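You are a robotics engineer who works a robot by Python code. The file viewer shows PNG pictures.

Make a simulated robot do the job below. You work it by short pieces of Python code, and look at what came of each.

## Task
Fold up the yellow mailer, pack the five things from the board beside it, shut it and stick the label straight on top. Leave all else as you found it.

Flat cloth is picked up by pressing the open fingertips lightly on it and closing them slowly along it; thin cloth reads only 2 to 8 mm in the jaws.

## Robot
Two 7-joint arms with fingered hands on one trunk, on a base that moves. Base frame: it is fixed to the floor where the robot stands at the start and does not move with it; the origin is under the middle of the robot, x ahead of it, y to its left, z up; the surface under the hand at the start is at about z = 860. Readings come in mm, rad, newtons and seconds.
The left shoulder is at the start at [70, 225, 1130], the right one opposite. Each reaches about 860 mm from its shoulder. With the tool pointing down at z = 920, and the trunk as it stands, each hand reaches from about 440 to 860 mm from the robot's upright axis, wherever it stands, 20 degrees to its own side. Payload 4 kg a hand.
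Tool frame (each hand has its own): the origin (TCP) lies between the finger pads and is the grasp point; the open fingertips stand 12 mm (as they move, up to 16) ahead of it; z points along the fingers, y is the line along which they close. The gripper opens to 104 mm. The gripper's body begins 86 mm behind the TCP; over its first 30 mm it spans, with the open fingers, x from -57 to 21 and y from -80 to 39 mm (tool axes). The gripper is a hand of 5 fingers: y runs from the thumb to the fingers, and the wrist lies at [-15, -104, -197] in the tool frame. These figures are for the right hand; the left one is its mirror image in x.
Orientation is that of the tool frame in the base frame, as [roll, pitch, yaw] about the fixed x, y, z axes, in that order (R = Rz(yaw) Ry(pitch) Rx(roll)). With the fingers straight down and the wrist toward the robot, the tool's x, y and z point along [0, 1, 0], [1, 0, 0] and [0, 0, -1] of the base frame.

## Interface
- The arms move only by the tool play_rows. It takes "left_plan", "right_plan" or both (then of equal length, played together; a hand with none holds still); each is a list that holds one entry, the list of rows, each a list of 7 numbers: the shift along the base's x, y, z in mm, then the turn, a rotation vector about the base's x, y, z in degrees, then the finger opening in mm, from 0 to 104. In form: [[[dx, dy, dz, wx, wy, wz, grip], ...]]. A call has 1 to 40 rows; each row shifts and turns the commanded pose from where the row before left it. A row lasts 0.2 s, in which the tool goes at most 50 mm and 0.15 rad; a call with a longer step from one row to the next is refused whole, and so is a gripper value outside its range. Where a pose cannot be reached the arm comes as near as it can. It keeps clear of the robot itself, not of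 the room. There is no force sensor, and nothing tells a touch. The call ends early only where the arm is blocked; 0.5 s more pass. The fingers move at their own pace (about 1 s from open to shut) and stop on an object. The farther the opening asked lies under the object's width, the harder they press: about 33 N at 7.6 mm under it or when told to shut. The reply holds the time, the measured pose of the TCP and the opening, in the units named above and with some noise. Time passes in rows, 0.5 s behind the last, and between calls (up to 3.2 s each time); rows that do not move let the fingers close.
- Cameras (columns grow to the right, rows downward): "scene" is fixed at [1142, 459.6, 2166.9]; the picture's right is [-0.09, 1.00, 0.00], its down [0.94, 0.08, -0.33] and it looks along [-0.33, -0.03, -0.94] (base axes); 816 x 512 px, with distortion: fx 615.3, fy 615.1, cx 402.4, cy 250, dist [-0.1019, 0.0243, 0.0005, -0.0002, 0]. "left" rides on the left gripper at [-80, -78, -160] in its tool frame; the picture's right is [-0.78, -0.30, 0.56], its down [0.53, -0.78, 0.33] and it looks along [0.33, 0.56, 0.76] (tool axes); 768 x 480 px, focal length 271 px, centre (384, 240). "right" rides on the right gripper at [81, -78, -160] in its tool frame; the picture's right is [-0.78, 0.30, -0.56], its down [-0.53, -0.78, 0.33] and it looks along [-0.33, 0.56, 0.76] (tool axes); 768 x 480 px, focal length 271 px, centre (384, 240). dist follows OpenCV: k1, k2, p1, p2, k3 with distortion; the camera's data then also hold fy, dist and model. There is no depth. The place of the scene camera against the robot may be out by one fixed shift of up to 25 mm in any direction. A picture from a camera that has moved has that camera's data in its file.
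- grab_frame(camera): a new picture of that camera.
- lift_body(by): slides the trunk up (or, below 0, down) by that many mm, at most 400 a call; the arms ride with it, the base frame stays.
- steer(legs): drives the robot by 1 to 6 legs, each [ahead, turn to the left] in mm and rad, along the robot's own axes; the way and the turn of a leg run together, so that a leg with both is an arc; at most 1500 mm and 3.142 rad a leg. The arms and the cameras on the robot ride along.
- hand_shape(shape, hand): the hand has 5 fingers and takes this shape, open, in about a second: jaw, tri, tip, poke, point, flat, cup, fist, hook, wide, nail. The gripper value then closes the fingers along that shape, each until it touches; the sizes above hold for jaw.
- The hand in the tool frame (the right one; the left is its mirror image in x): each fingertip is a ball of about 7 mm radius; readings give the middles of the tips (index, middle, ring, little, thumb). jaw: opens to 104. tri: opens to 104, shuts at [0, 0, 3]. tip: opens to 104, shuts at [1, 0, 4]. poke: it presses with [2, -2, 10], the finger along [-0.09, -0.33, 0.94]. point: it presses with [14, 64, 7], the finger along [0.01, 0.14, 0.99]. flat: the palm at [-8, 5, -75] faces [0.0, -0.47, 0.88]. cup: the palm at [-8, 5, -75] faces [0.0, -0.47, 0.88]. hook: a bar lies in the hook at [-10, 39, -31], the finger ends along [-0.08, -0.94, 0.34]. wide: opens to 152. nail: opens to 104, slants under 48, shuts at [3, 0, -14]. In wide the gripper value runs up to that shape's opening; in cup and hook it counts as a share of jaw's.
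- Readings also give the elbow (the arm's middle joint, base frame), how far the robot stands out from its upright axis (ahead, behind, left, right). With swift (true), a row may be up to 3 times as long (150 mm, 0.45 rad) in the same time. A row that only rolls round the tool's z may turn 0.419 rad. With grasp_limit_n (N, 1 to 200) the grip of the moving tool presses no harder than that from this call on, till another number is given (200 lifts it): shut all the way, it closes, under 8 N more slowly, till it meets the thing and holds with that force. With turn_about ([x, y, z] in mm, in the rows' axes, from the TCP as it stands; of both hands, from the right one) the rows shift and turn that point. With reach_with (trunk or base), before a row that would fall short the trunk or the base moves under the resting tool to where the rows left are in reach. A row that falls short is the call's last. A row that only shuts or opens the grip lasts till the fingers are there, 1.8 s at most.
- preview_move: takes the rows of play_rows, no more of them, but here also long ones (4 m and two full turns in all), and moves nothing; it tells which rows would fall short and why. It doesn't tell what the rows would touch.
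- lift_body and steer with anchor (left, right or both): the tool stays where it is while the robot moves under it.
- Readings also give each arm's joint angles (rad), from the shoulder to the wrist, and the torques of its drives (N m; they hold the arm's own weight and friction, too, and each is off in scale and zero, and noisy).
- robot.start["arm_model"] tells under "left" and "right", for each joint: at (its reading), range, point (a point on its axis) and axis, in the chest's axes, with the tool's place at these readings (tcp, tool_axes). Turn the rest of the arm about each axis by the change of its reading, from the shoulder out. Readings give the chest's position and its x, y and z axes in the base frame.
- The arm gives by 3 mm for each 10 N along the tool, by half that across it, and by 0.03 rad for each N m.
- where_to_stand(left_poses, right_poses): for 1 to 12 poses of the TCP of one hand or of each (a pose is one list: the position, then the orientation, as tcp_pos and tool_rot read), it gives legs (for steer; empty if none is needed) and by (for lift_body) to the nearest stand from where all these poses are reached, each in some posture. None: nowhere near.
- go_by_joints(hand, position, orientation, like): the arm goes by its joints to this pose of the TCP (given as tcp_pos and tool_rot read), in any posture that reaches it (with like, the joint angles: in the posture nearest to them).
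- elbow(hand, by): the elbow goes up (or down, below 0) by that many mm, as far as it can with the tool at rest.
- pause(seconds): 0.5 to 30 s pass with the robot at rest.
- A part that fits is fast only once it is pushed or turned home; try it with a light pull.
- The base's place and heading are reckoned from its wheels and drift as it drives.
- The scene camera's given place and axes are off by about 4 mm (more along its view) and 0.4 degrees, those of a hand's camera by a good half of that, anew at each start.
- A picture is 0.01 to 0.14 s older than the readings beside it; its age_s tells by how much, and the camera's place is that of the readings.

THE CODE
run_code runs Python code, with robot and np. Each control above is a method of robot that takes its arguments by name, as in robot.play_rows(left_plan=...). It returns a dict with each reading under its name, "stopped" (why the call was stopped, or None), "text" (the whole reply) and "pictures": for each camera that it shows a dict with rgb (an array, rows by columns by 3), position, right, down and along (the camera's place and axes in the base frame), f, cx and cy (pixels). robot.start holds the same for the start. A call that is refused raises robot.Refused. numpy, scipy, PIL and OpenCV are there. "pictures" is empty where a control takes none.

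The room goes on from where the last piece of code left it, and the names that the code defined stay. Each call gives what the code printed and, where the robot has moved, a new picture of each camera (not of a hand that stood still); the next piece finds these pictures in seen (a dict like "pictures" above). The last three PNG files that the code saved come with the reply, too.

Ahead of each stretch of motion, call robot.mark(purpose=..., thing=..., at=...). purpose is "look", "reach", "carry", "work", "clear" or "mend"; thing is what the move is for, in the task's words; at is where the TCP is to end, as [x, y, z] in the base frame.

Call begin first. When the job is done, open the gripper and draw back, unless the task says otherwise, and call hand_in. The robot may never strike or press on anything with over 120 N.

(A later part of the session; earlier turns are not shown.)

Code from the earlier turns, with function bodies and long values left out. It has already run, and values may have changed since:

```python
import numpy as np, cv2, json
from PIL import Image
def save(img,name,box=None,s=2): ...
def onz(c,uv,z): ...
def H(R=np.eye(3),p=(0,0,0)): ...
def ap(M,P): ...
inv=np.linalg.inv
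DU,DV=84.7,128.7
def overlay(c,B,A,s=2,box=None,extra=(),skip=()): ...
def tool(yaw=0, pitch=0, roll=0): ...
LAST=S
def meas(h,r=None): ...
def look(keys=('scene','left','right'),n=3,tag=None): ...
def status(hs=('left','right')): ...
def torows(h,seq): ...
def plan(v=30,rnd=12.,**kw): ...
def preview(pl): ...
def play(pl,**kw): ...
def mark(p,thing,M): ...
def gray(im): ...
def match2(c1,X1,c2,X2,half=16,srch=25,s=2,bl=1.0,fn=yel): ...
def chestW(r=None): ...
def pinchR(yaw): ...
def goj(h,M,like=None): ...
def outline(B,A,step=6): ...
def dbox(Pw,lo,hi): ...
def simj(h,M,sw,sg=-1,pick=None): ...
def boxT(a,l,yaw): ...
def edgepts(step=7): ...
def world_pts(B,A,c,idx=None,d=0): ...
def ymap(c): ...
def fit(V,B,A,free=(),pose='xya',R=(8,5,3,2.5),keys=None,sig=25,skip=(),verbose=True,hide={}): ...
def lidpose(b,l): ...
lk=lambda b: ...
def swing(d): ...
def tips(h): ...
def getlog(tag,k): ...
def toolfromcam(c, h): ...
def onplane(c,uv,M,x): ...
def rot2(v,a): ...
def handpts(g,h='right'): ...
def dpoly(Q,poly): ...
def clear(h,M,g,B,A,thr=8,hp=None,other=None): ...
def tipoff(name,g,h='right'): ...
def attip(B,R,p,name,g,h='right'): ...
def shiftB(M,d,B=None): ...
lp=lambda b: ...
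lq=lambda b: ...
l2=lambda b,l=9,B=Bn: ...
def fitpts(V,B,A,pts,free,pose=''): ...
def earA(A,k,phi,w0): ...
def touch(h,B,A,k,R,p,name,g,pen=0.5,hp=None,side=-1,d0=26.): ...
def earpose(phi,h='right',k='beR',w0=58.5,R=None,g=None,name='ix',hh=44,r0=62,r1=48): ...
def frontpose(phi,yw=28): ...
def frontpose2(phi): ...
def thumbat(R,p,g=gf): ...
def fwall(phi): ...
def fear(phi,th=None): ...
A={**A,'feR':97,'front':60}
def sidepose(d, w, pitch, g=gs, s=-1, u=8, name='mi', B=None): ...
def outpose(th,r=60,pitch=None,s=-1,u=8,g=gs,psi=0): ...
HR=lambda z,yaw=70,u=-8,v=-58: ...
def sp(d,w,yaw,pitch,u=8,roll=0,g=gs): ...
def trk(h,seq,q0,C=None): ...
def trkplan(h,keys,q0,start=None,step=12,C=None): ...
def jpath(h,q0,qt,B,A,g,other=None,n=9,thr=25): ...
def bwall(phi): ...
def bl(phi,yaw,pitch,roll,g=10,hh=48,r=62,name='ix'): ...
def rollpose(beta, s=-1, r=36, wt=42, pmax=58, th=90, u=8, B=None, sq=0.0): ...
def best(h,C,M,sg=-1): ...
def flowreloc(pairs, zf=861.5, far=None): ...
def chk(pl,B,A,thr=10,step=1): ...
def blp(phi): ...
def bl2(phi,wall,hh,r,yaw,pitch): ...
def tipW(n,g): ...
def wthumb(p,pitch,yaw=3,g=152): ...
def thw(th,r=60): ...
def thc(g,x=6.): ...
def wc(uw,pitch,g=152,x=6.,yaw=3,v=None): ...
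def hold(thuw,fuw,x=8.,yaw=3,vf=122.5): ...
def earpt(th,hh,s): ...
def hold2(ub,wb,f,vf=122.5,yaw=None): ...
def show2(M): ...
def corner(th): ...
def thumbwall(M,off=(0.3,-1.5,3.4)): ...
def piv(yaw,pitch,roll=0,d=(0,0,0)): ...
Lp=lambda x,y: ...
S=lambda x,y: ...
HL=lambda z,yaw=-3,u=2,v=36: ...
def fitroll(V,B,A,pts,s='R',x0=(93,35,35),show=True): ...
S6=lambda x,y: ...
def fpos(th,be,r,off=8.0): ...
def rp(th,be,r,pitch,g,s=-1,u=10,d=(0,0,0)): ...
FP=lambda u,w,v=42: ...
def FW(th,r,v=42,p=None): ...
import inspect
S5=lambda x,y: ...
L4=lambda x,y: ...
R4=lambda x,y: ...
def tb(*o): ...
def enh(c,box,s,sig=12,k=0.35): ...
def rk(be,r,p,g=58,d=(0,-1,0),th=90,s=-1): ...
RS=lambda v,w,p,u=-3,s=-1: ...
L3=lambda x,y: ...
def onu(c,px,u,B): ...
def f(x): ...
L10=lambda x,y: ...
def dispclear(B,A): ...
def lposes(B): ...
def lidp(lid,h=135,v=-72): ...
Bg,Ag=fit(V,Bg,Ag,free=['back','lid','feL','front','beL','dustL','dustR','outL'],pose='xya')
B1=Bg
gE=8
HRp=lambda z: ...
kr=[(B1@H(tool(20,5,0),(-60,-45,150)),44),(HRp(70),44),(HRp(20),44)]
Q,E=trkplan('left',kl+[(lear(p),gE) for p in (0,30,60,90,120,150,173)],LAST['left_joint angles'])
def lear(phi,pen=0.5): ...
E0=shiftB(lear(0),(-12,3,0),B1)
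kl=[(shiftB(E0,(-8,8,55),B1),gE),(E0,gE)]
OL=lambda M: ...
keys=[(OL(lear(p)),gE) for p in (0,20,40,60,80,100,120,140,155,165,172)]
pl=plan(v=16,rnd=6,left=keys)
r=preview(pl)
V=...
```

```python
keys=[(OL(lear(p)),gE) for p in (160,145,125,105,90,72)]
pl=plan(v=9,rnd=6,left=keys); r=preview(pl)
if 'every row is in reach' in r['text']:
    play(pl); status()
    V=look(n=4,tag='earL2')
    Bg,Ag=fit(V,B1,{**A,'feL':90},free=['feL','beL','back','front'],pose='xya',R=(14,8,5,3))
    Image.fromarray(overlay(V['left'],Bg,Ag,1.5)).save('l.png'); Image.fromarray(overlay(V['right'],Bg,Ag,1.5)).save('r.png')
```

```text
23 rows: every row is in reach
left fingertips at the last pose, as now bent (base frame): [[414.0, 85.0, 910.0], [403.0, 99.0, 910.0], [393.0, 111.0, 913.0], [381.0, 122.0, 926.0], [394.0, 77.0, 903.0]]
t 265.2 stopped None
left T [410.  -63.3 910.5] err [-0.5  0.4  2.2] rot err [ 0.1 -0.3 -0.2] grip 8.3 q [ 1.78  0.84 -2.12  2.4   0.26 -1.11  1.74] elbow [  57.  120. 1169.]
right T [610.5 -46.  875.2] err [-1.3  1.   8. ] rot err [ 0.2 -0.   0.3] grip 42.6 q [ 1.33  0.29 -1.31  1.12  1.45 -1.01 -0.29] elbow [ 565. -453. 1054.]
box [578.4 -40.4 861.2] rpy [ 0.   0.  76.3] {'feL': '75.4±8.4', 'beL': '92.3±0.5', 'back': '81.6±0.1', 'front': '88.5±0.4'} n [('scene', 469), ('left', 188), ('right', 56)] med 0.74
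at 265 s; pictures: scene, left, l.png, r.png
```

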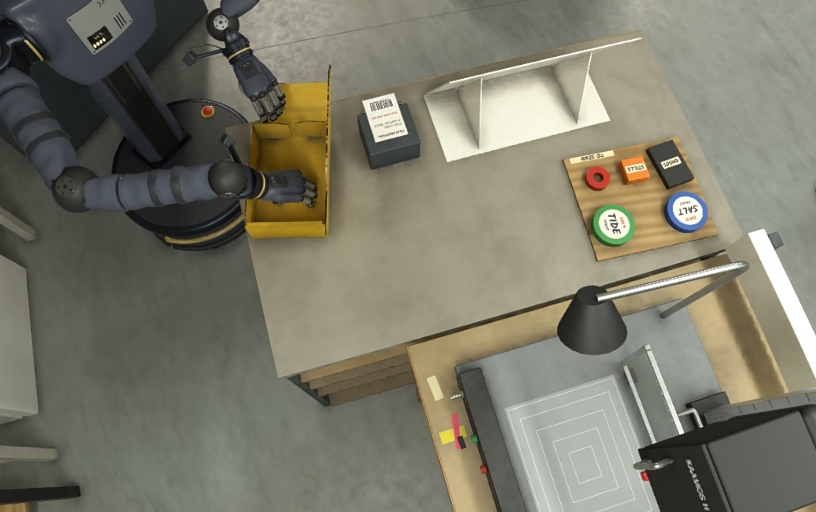

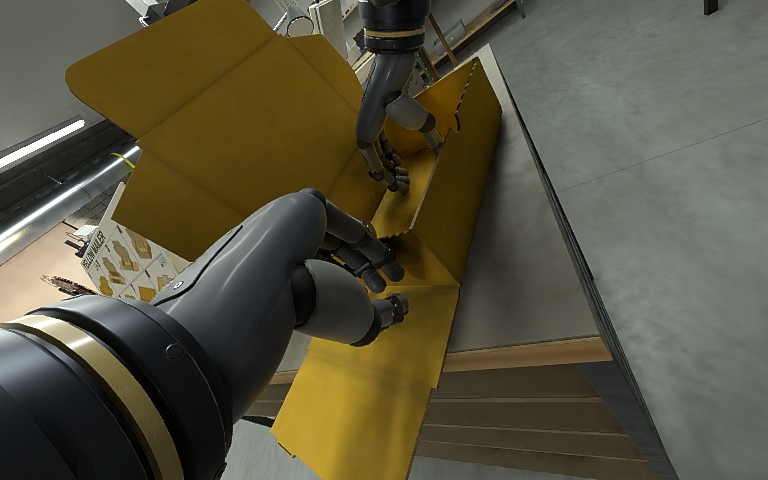

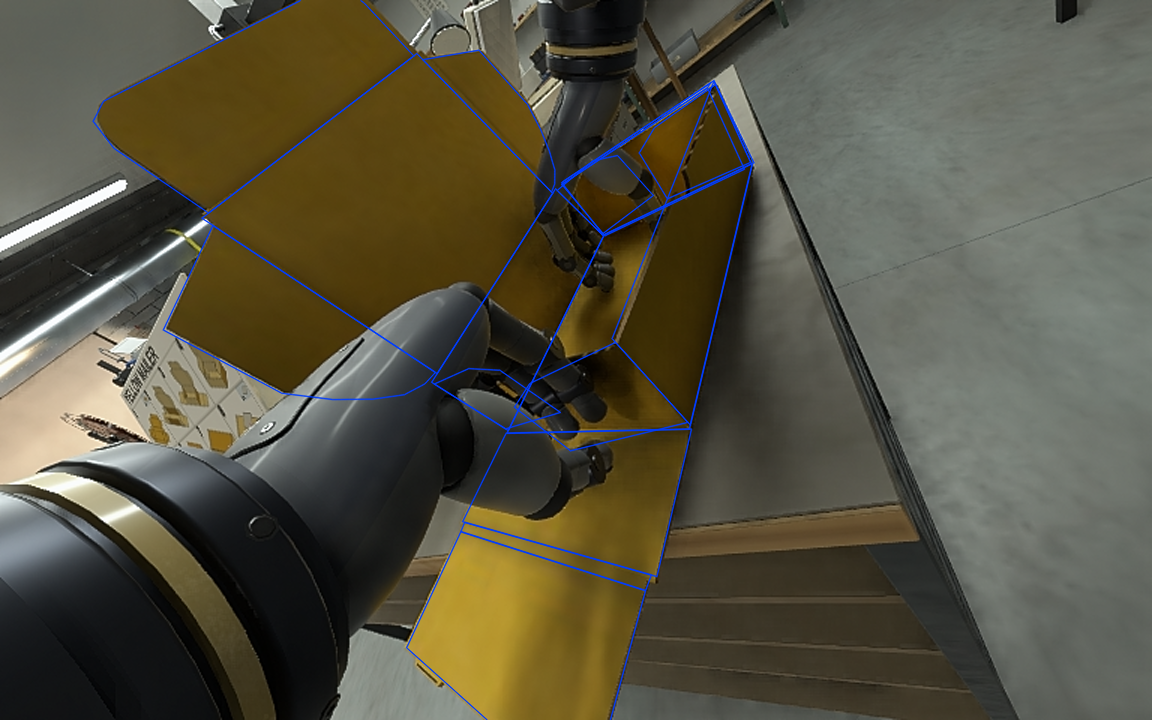

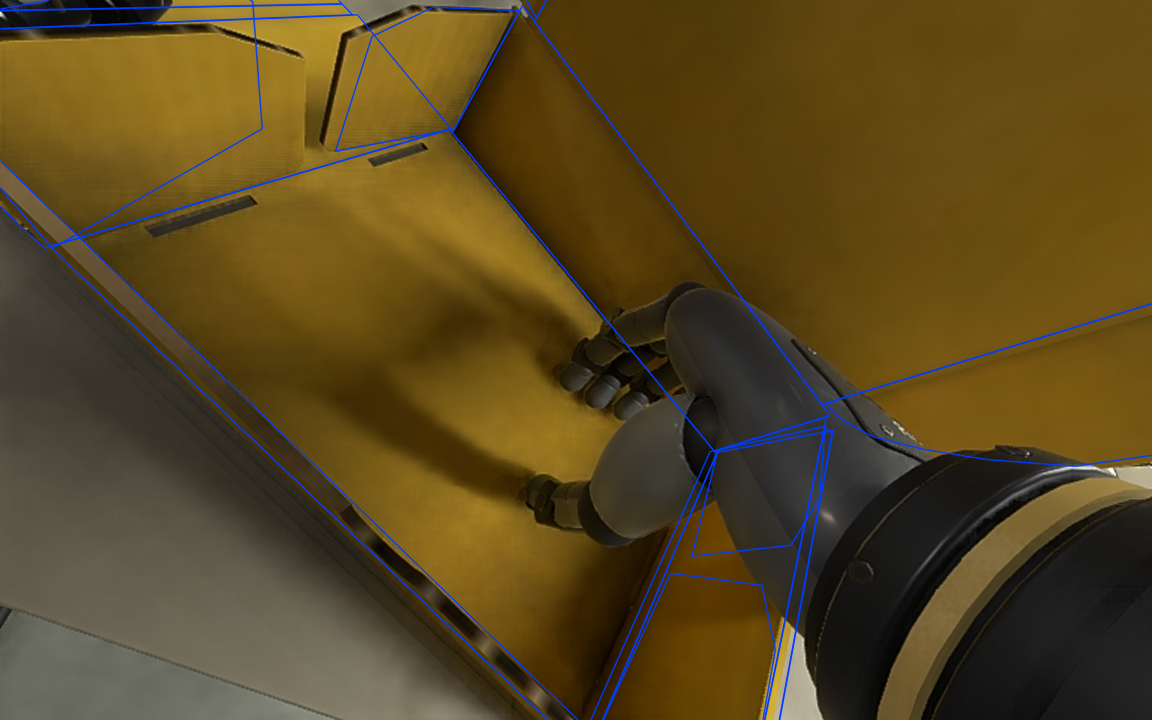

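```python
pts=[('right','feL',(-141,206.5),Lp(304,55)),('right','feL',(-153,183),Lp(214,27)),('right','feL',(-89,206.5),Lp(304,165)),('right','beL',(89,206.5),Lp(322,145)),('right','beL',(140.5,206.5),Lp(343,33)),('right','beL',(156,126.2),Lp(518,10))]
Bf,Af=fitpts(V,B1,{**A,'feL':90},pts,['feL','beL','back','front'],'')
print([ap(inv(B1),onz(V['right'],Lp(*p),862.5)).round(1) for p in ((146,227),(153,237),(251,195),(258,203),(368,160),(428,146))])
save(np.clip(V['right']['rgb']*1.3,0,255).astype(np.uint8),'r.png',box=(0,0,380,200),s=3.5)
save(V['scene']['rgb'],'s.png',box=(230,70,350,170),s=8)
```

```text
box [577.4 -39.2 861.2] rpy [ 0.   0.  76.4] {'feL': 92.2, 'beL': 88.1, 'back': 85.3, 'front': 85.9} res [ 2.3 -1.9  2.  -3.7  3.2 -0.1 -0.7  0.6  1.3 -1.1 -3.9 -2.4]
[array([-62.9, 123.7,   1.3]), array([-63.6, 119.7,   1.3]), array([-28.3, 123.6,   1.3]), array([-28.5, 119.7,   1.3]), array([ 25.7, 123.1,   1.3]), array([ 61.7, 120.7,   1.3])]
at 265 s; pictures: r.png, s.png
```

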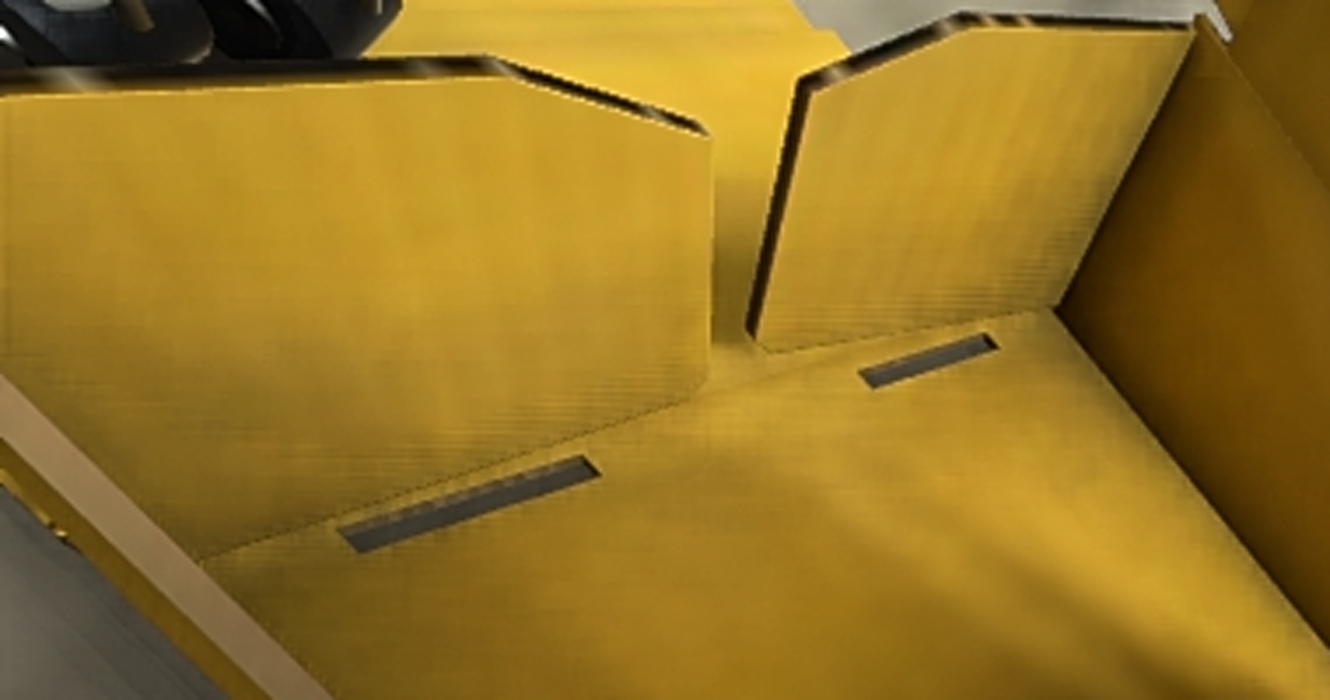

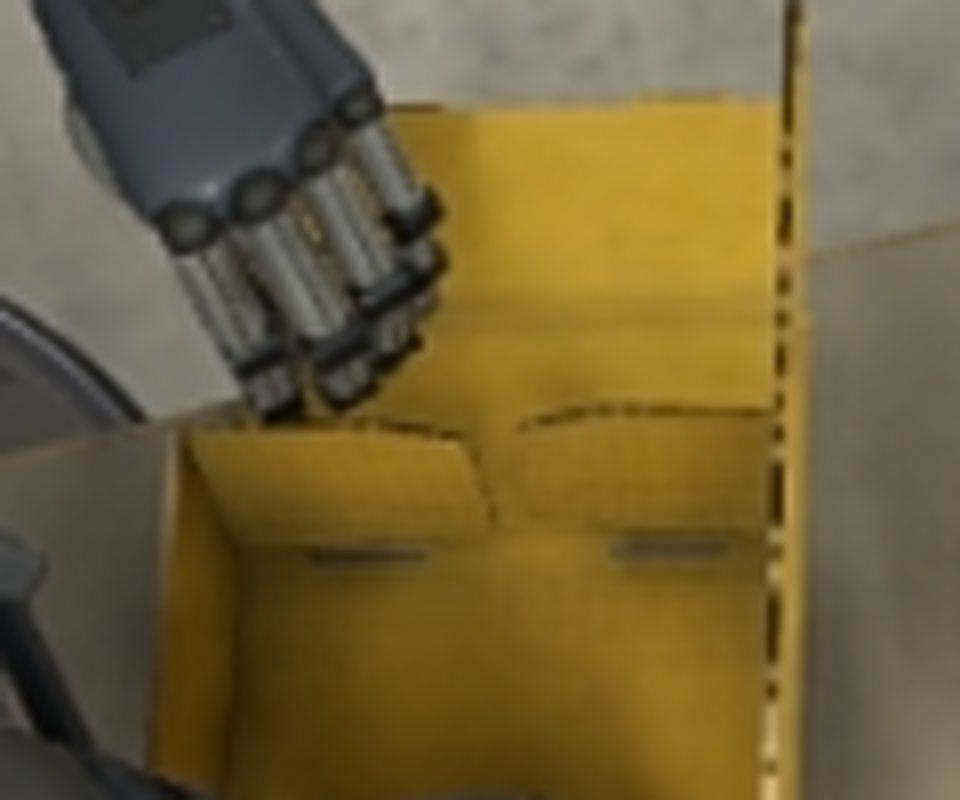

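```python
B1=shiftB(boxT(577.6,-39.6,76.4),(0,-0.6,0),B1); A.update(feL=91,beL=88,back=83,front=87.5,lid=1.5,outL=0,brL=0,inL=0)
gR=58
PL=lambda d,w,p,u=6: attip(B1,tool(-90,p,0),(u,DV+d,w),'mi',gR,'left')
def lk_(th,be,r,p,u=6,d=(0,0,0)): return rp(th,be,r,p,gR,s=1,u=u,d=d)
k1=[(OL(PL(120,62,42,u=-25)),40),(OL(PL(182,30,62)),gR),(OL(PL(180,-14,76)),gR),(OL(PL(160,-18,78)),gR)]
lift=[(8,3,48,78),(22,9,46,78),(42,17,43,76),(62,24,40,68),(78,30,38,58),(86,36,37,52)]
k2=[(OL(PL(132,-16,78)),gR)]+[(OL(lk_(*x)),gR) for x in lift]
pl=plan(v=28,rnd=20,left=k1); chk(pl,B1,A,thr=20); preview(pl)
print(clear('left',PL(132,-16,78),gR,B1,A,25))
for x in lift: print(x,ap(inv(B1),lk_(*x)[:3,3]).round(),clear('left',lk_(*x),gR,B1,{**A,'outL':x[0],'brL':x[1]*0.55,'inL':x[1]*0.45},20,other=('right',meas('right'),44)))
Q,E=trkplan('left',k1+k2,LAST['left_joint angles']); print(E.max()); print(Q[::5].round(2))
preview(plan(v=40,rnd=15,left=k1+k2))
```

```text
0  | l [-61. 167.  47.] feL:ixM18
1  | l [-57. 183.  46.] 
2  | l [-53. 203.  45.] 
3  | l [-49. 223.  44.] inL:thT19
4  | l [-44. 243.  43.] inL:thT16
5  | l [-39. 263.  41.] inL:thT11
6  | l [-33. 282.  36.] inL:thT12
7  | l [-25. 300.  26.] 
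8  | l [-16. 316.  13.] 
9  | l [ -8. 327.  -2.] 
10  | l [ -5. 329. -21.] 
11  | l [ -5. 323. -39.] inL:miT17
12  | l [ -5. 312. -50.] inL:miT14
13  | l [ -5. 303. -54.] inL:riT13
14 rows: every row is in reach
left fingertips at the last pose, as now bent (base frame): [[256.0, 119.0, 819.0], [255.0, 136.0, 819.0], [250.0, 152.0, 819.0], [236.0, 166.0, 824.0], [250.0, 124.0, 797.0]]
inL:riM-0
(8, 3, 48, 78) [ -5. 272. -21.] inL:riM-4
(22, 9, 46, 78) [ -5. 262.  14.] inL:miT-0
(42, 17, 43, 76) [ -5. 233.  54.] inL:miT-0
(62, 24, 40, 68) [ -5. 197.  81.] inL:miT-0
(78, 30, 38, 58) [ -5. 165.  91.] inL:miT-0
(86, 36, 37, 52) [ -5. 147.  92.] inL:miT-0
99.43232422018757
[[ 1.77  0.9  -2.14  2.41  0.19 -1.05  1.72]
 [ 1.71  1.28 -2.21  2.43 -0.21 -0.57  1.66]
 [ 1.52  1.55 -2.09  2.3  -1.74 -0.18  2.94]
 [-1.1   2.45 -0.31  2.09 -1.59 -1.56  2.95]
 [-1.1   1.96 -0.12  2.   -1.91 -1.3   2.95]
 [-1.1   1.92 -0.05  2.01 -1.92 -1.21  2.95]
 [-1.1   2.07 -0.03  2.03 -1.8  -1.29  2.95]
 [-1.1   2.24 -0.02  2.05 -1.66 -1.43  2.95]
 [-1.1   2.42  0.04  2.06 -1.47 -1.46  2.95]
 [-1.1   2.22  0.4   2.07 -1.44 -0.86  2.95]]
19 rows: every row is in reach
left fingertips at the last pose, as now bent (base frame): [[415.0, 137.0, 959.0], [413.0, 154.0, 959.0], [409.0, 169.0, 960.0], [398.0, 184.0, 970.0], [400.0, 141.0, 942.0]]
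at 265 s; pictures: scene
```

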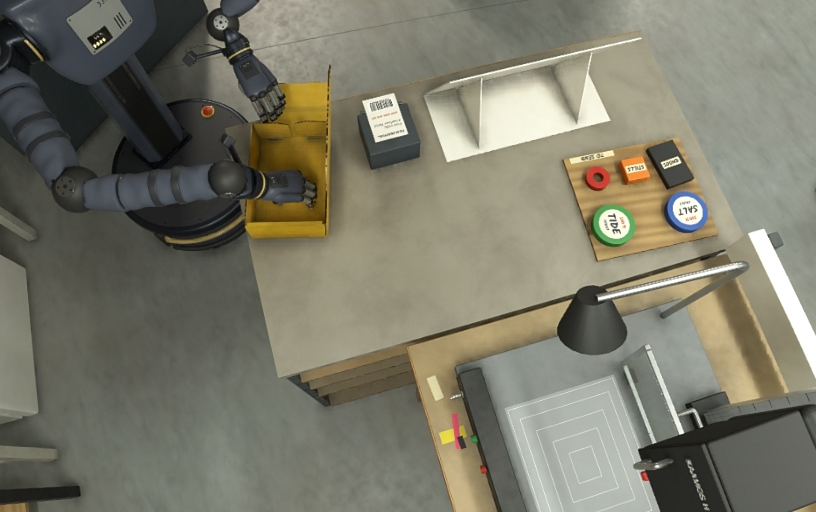

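```python
k1=[(OL(PL(120,70,42,u=-25)),40),(OL(PL(184,34,62)),gR),(OL(PL(182,-14,76)),gR),(OL(PL(158,-18,78)),gR)]
pl=plan(v=26,rnd=20,left=k1)
mark('reach','yellow mailer: left side wall',k1[-1][0])
play(pl); status()
print(ap(inv(B1),np.array(tips('left'))).round(1))
V=look(n=3,tag='wedgeL')
Image.fromarray(overlay(V['left'],B1,A,1.5)).save('l.png')
rollk=[(OL(lk_(88,b,r,p)),gR) for b,r,p in ((60,36,51),(75,35,49),(90,34.5,43),(105,34,36),(118,33,30),(143,35,25))]+[(OL(B1@H(tool(-90,4,0),(-8,124,18))),48)]
preview(plan(v=14,rnd=8,left=k2+rollk))
```

```text
t 272.1 stopped None
left T [282.1  25.9 809.9] err [-1.7 -1.   2.9] rot err [1.6 0.1 1.3] grip 57.1 q [ 1.16  0.92 -2.58  1.47 -1.87 -1.75  3.03] elbow [   9.  111. 1053.]
right T [610.3 -45.8 874.9] err [-1.5  1.1  7.7] rot err [ 0.  -0.1  0.2] grip 44.9 q [ 1.28  0.28 -1.3   1.11  1.42 -0.99 -0.3 ] elbow [ 560. -455. 1063.]
[[-12.6 292.3 -16.3]
 [  4.7 292.5 -16.2]
 [ 21.4 295.3 -15. ]
 [ 34.7 308.   -9.8]
 [ -5.4 308.1 -88.5]]
36 rows: every row is in reach
left fingertips at the last pose, as now bent (base frame): [[465.0, 139.0, 876.0], [463.0, 156.0, 876.0], [461.0, 173.0, 879.0], [461.0, 187.0, 893.0], [392.0, 137.0, 872.0]]
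at 272 s; pictures: scene, left, l.png
```

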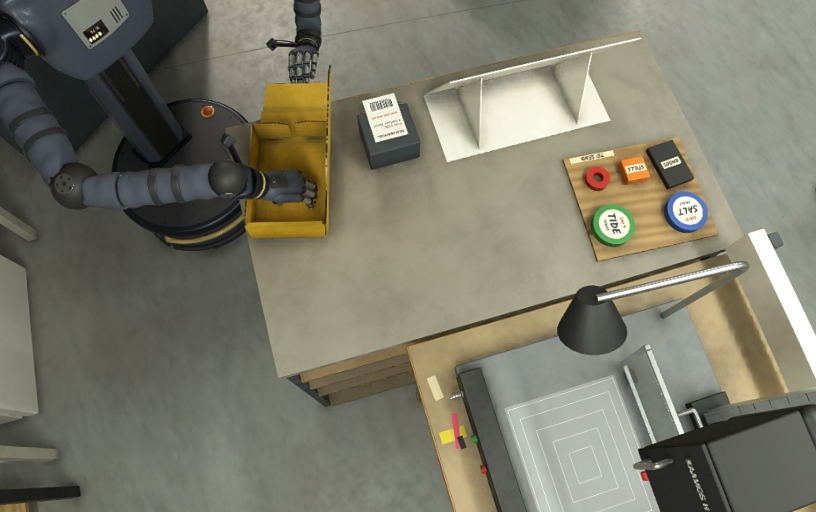

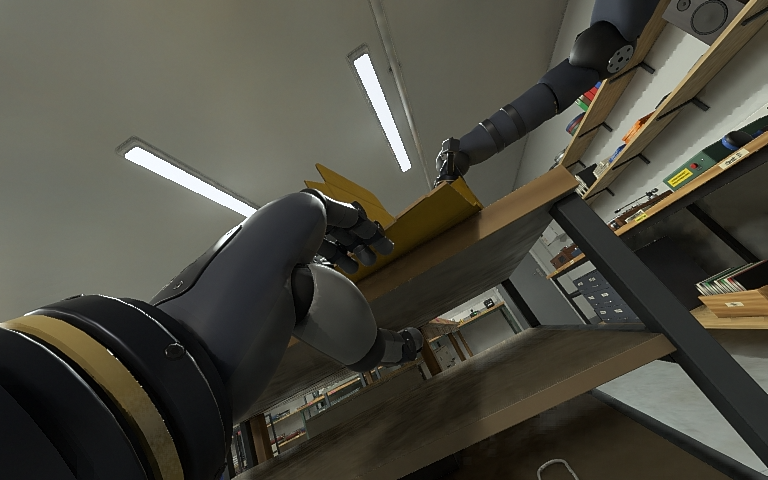

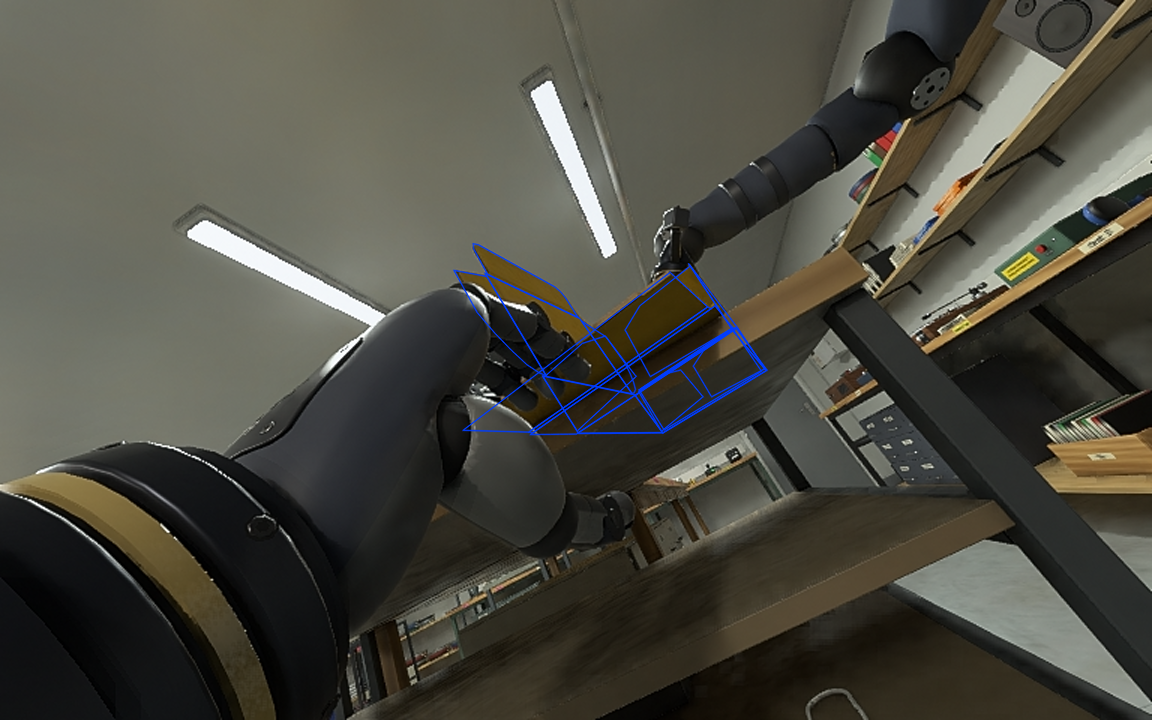

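```python
exec(inspect.getsource(handpts).replace('3.5*4*min(t,1)','0.3*4*min(t,1)'))
lift=[(8,3,48,78),(22,9,46,77),(42,17,43,73),(62,24,40,66)]
k2=[(OL(PL(130,-16,78)),gR)]+[(OL(lk_(*x)),gR) for x in lift]
pl=plan(v=18,rnd=10,left=k2); r=preview(pl)
if 'every row is in reach' in r['text']:
    mark('work','yellow mailer: raise the left side wall',k2[-1][0])
    play(pl); status()
    print(ap(inv(B1),np.array(tips('left'))).round(1), fpos(62,24,40)+[DV,0])
    V=look(n=3,tag='liftL1')
    Ax={**A,'outL':62,'brL':13,'inL':11}
    Image.fromarray(overlay(V['left'],B1,Ax,1.5)).save('l.png'); Image.fromarray(overlay(V['right'],B1,Ax,1.5)).save('r.png')
```

```text
13 rows: every row is in reach
left fingertips at the last pose, as now bent (base frame): [[377.0, 132.0, 972.0], [375.0, 149.0, 972.0], [370.0, 166.0, 973.0], [358.0, 179.0, 981.0], [346.0, 135.0, 905.0]]
t 275.8 stopped None
left T [387.3   1.8 940.3] err [-0.7  0.4  1.5] rot err [ 0.4 -0.3  0.7] grip 57.1 q [ 1.75  1.09 -2.58  1.98 -1.74 -1.04  3.03] elbow [ -30.  122. 1154.]
right T [610.4 -45.7 875.2] err [-1.5  1.2  8. ] rot err [0.5 0.2 0.2] grip 42.8 q [ 1.3   0.29 -1.29  1.12  1.43 -1.   -0.3 ] elbow [ 563. -452. 1059.]
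[[-11.3 177.6 109.2]
 [  6.5 178.4 111.3]
 [ 23.5 180.  112.3]
 [ 37.  191.3 119.6]
 [ -5.  207.7  43.7]] [176.10538444 111.21138021]
at 276 s; pictures: scene, left, l.png, r.png
```

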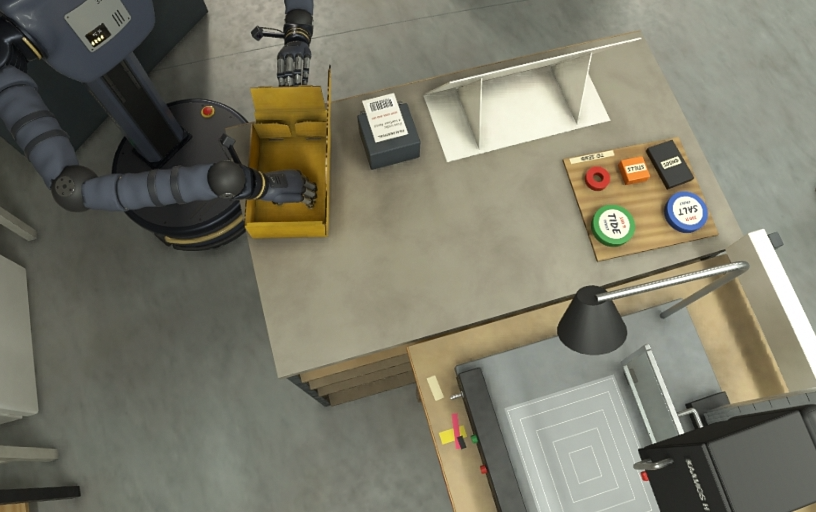

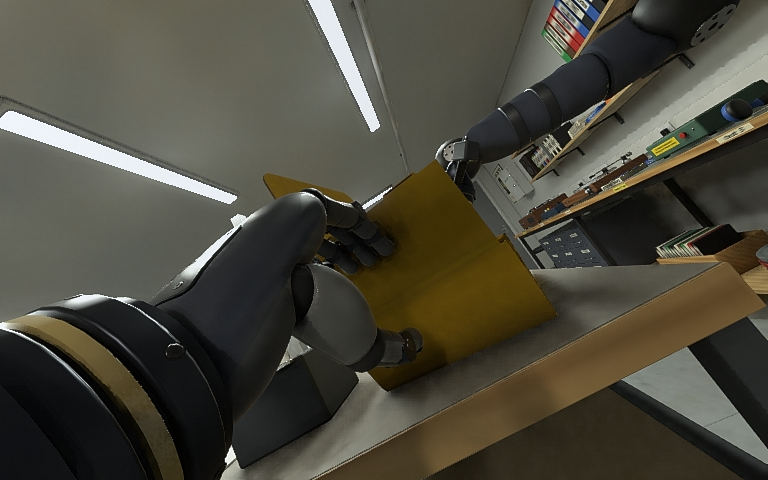

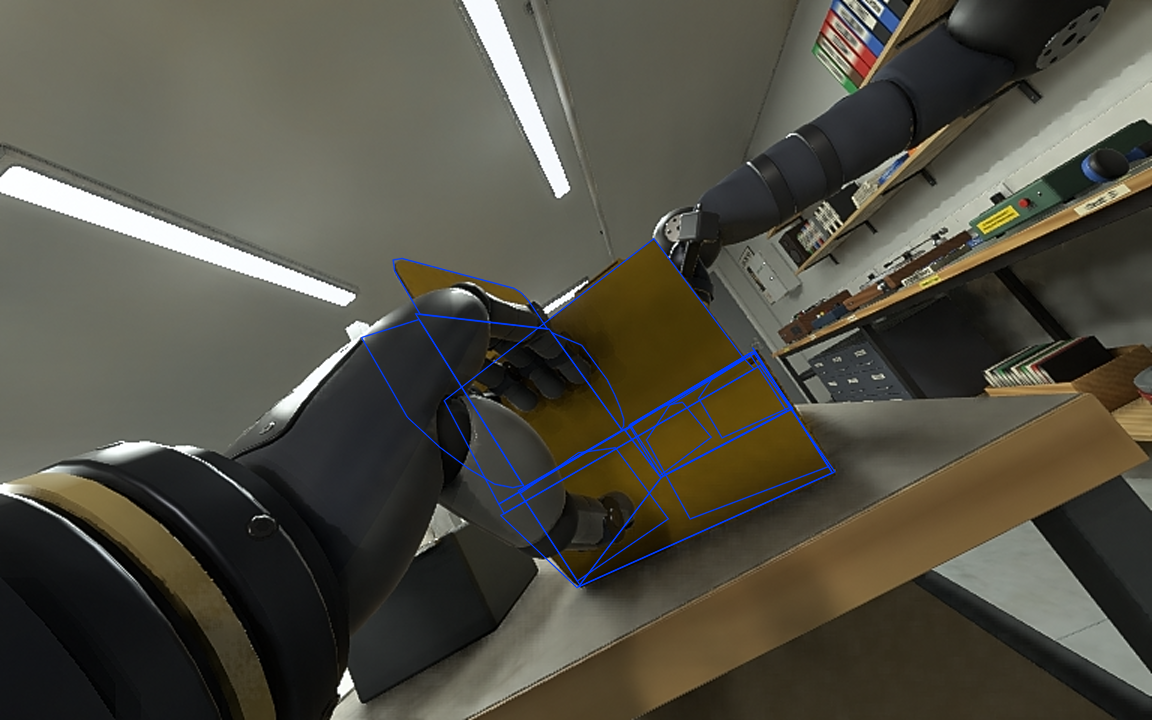

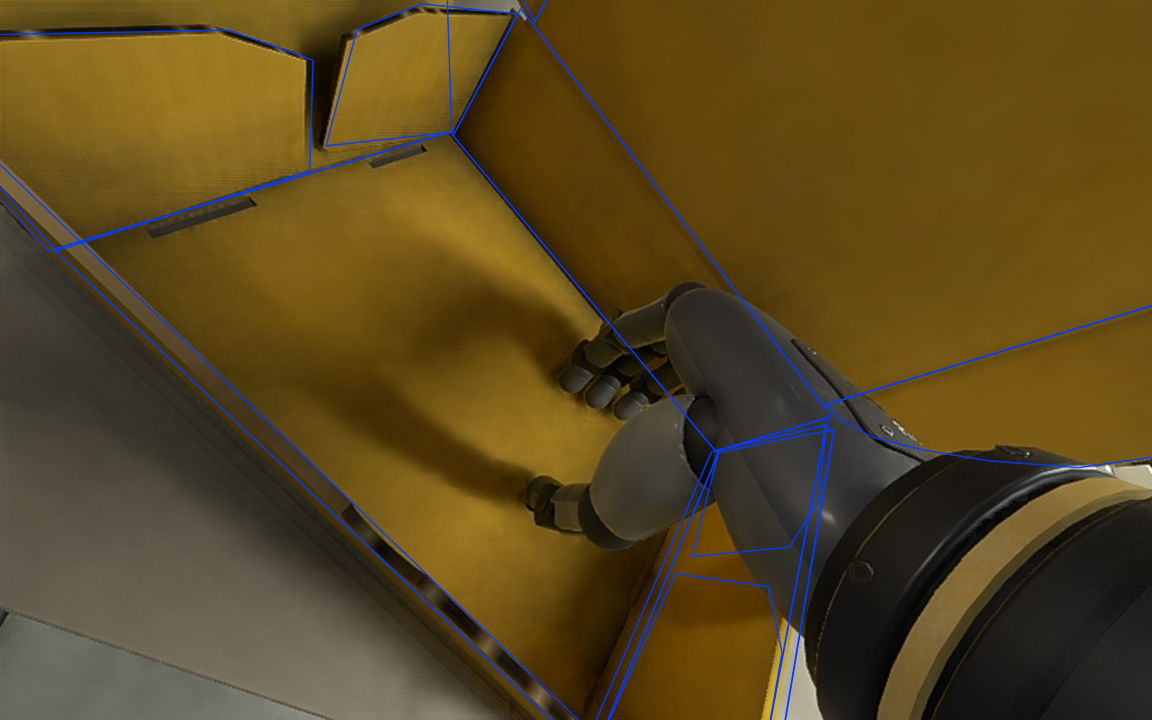

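```python
dL=(0,-1.2,0.8)
spec=[(76,29,38.5,59),(85,37,37,54),(88,50,36,52),(88.5,66,35.5,50)]
k3=[(OL(lk_(*x,d=dL)),gR) for x in spec]
pl=plan(v=12,rnd=8,left=k3); r=preview(pl)
if 'every row is in reach' in r['text']:
    mark('work','yellow mailer: roll the left inner wall in',k3[-1][0])
    play(pl); status()
    print(ap(inv(B1),np.array(tips('left'))).round(1), fpos(*spec[-1][:3])+[DV,0])
    V=look(n=3,tag='liftL2')
    Ax={**A,'outL':88.5,'brL':38,'inL':28}
    Image.fromarray(overlay(V['left'],B1,Ax,1.5)).save('l.png'); Image.fromarray(overlay(V['right'],B1,Ax,1.5)).save('r.png'); Image.fromarray(overlay(V['scene'],B1,Ax,8,(230,70,350,170))).save('s.png')
```

```text
9 rows: every row is in reach
left fingertips at the last pose, as now bent (base frame): [[454.0, 141.0, 963.0], [452.0, 158.0, 964.0], [449.0, 175.0, 966.0], [439.0, 188.0, 976.0], [407.0, 142.0, 908.0]]
t 278.1 stopped None
left T [454.7 -15.6 938.7] err [-1.9 -0.8  1.7] rot err [ 0.3 -0.4 -0.3] grip 58.1 q [ 0.62  1.04 -0.89  1.99 -1.08  0.09  2.18] elbow [-64.  87. 991.]
right T [609.3 -46.1 873.3] err [-2.4  0.5  6.1] rot err [0.7 0.2 0.2] grip 38.7 q [ 1.32  0.3  -1.31  1.13  1.45 -1.   -0.28] elbow [ 568. -450. 1058.]
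[[-11.9  99.8 102.5]
 [  5.8  99.2 103.8]
 [ 22.2 101.5 105.1]
 [ 35.9 110.1 115.1]
 [ -5.9 147.3  46.8]] [ 98.54128267 102.29112309]
at 278 s; pictures: scene, right, left, l.png, r.png, s.png
```

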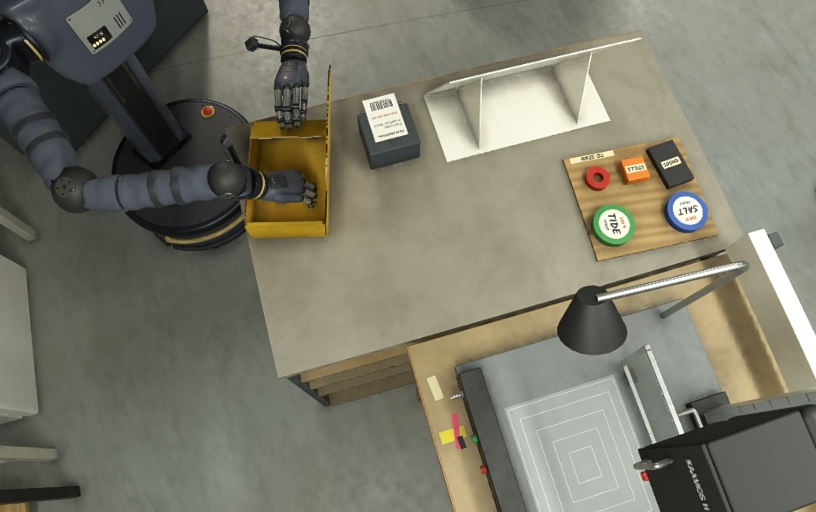

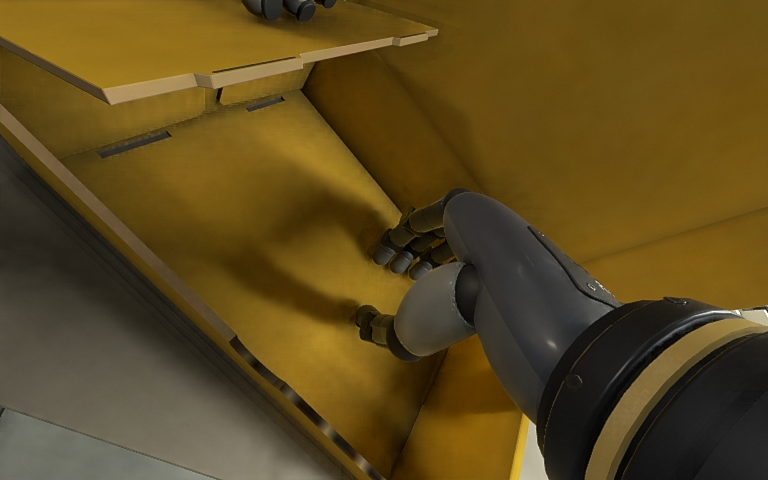

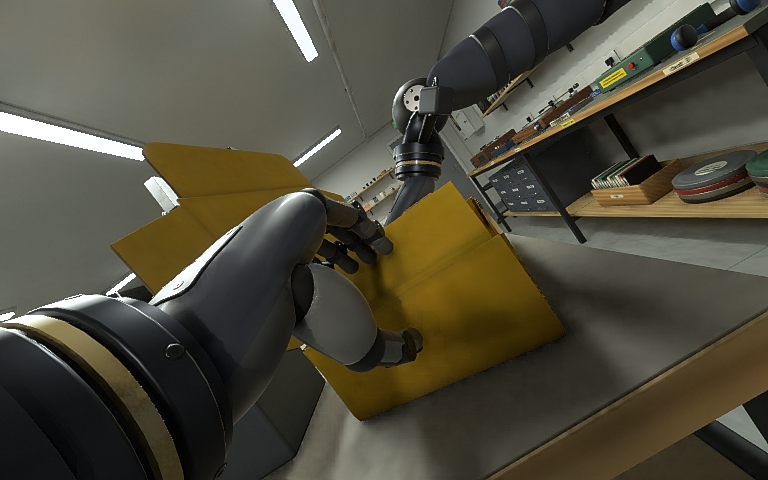

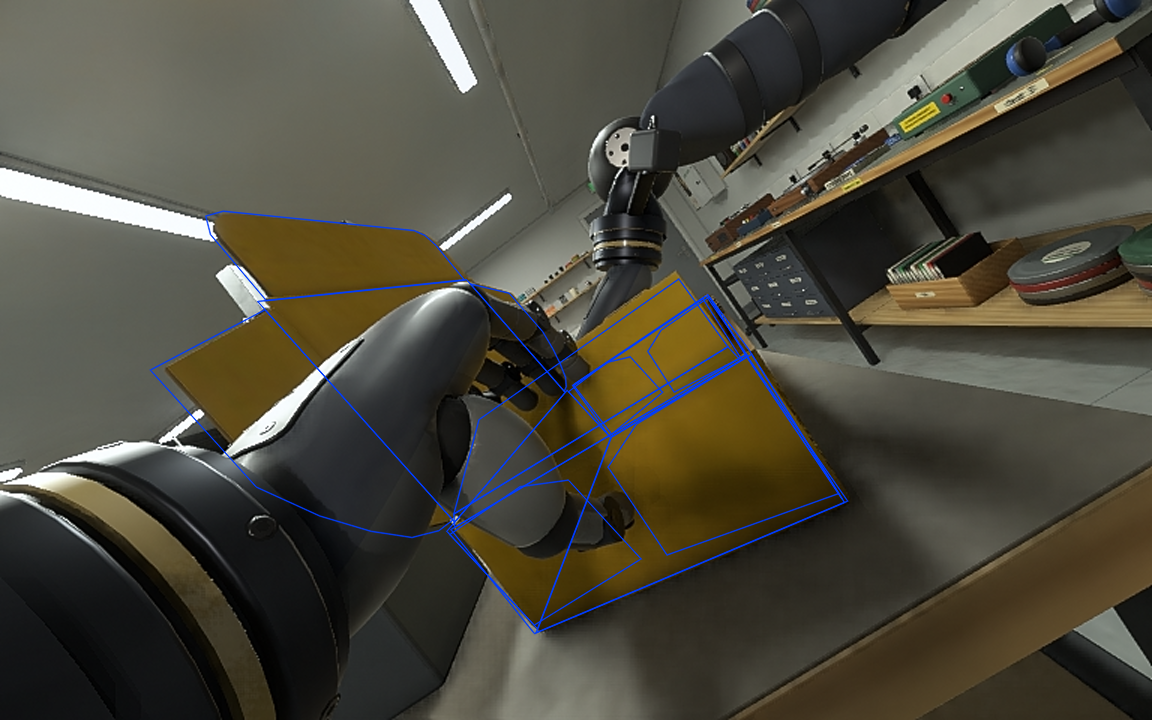

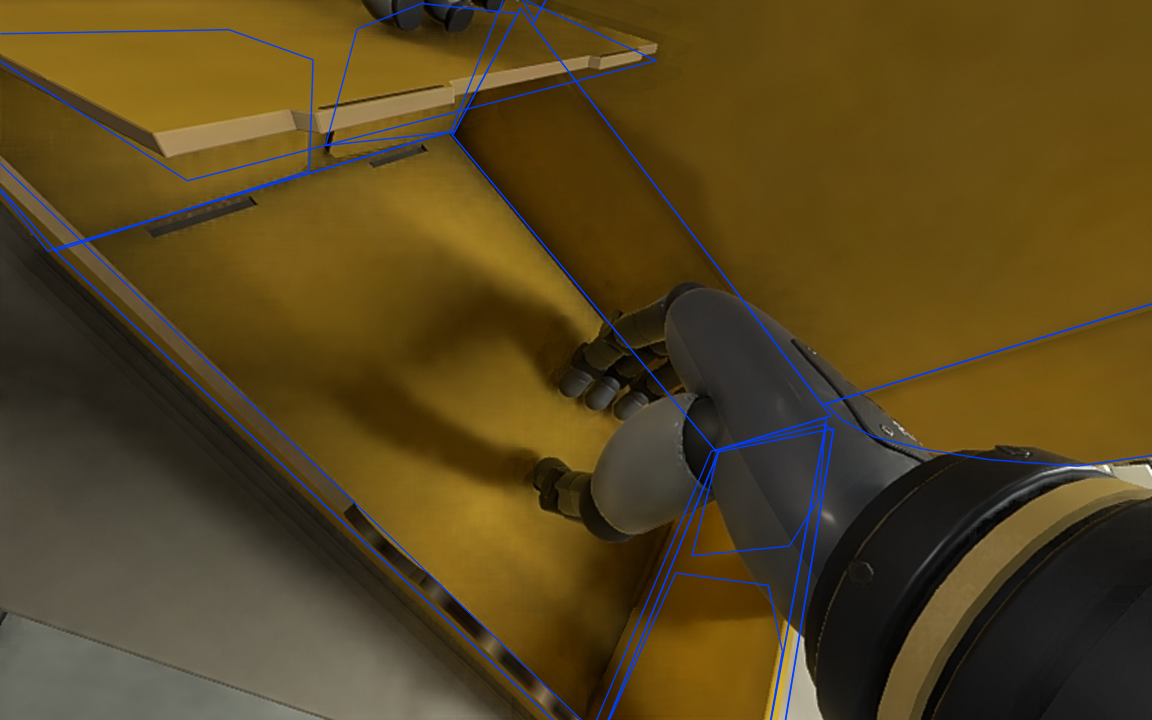

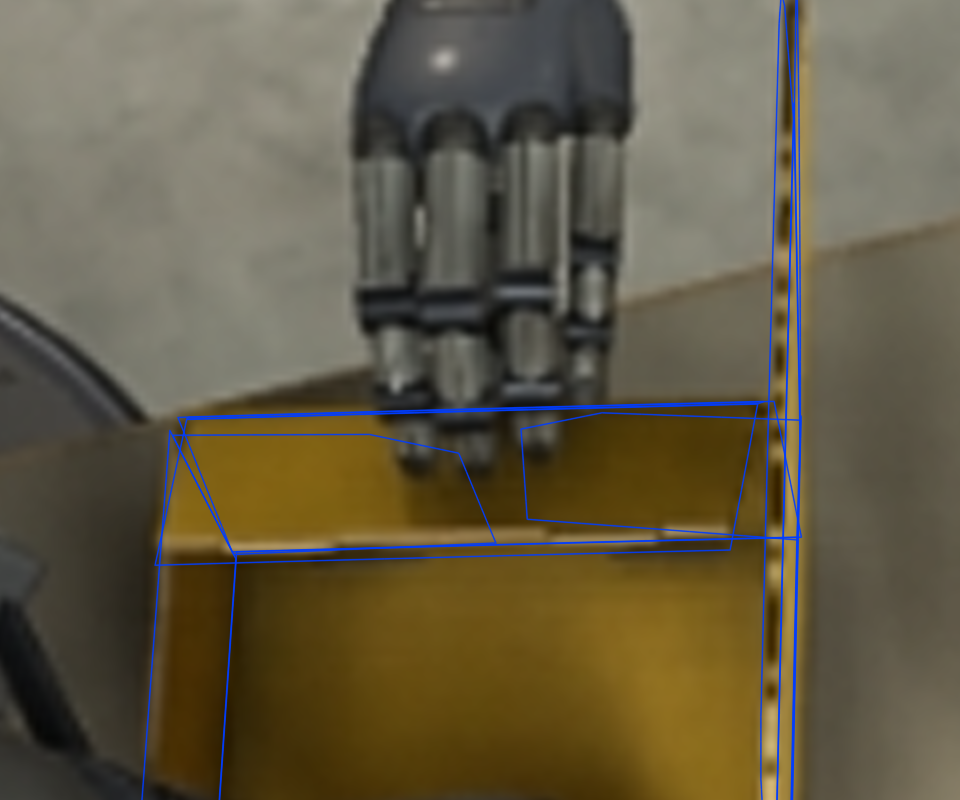

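```python
pts=[('right','inL',(-79.5,282),Lp(160,145)),('right','inL',(79.5,282),Lp(656,47)),('left','inL',(-79.5,282),Lp(677,273)),('left','outL',(-86,202.8),Lp(752,351))]
Ax=fitroll(V,B1,A,pts,'L',(88,38,28))
spec=[(89,80,35,47),(89.5,95,34.5,41),(89.5,110,34,34)]
k4=[(OL(lk_(*x,d=dL)),gR) for x in spec]
pl=plan(v=8,rnd=8,left=k4); r=preview(pl)
if 'every row is in reach' in r['text'] and 85<Ax['outL']<90.5:
    play(pl); status()
    print(ap(inv(B1),np.array(tips('left'))).round(1), fpos(*spec[-1][:3])+[DV,0])
    V=look(n=3,tag='liftL3')
    Ax={**A,'outL':89,'brL':60,'inL':50}
    Image.fromarray(overlay(V['left'],B1,Ax,1.5)).save('l.png'); Image.fromarray(overlay(V['right'],B1,Ax,1.5)).save('r.png')
```

```text
[87.1 32.4 33.1] beta 65.5 res [ 1.  -0.5 -0.8 -0.6 -0.8  1.4 -3.8  2.8 -0. ]
11 rows: every row is in reach
left fingertips at the last pose, as now bent (base frame): [[464.0, 142.0, 936.0], [463.0, 159.0, 936.0], [459.0, 176.0, 938.0], [453.0, 189.0, 950.0], [403.0, 142.0, 896.0]]
t 280.8 stopped None
left T [459.4 -16.  920.5] err [-0.8  0.1  3.4] rot err [ 0.4 -0.3 -0.1] grip 57.1 q [ 1.7   1.03 -2.08  1.99 -0.68 -0.12  2.18] elbow [  -2.  124. 1146.]
right T [609.8 -47.4 875.9] err [-1.5 -0.6  8.7] rot err [-0.  -0.   0.2] grip 43.9 q [ 1.33  0.3  -1.32  1.13  1.45 -1.01 -0.28] elbow [ 567. -452. 1057.]
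[[-11.   89.1  76.1]
 [  6.3  89.4  76.5]
 [ 23.1  90.2  79.2]
 [ 36.7  95.7  91.3]
 [ -5.1 150.2  35.8]] [89.17179674 74.17958702]
at 281 s; pictures: scene, right, left, l.png, r.png
```

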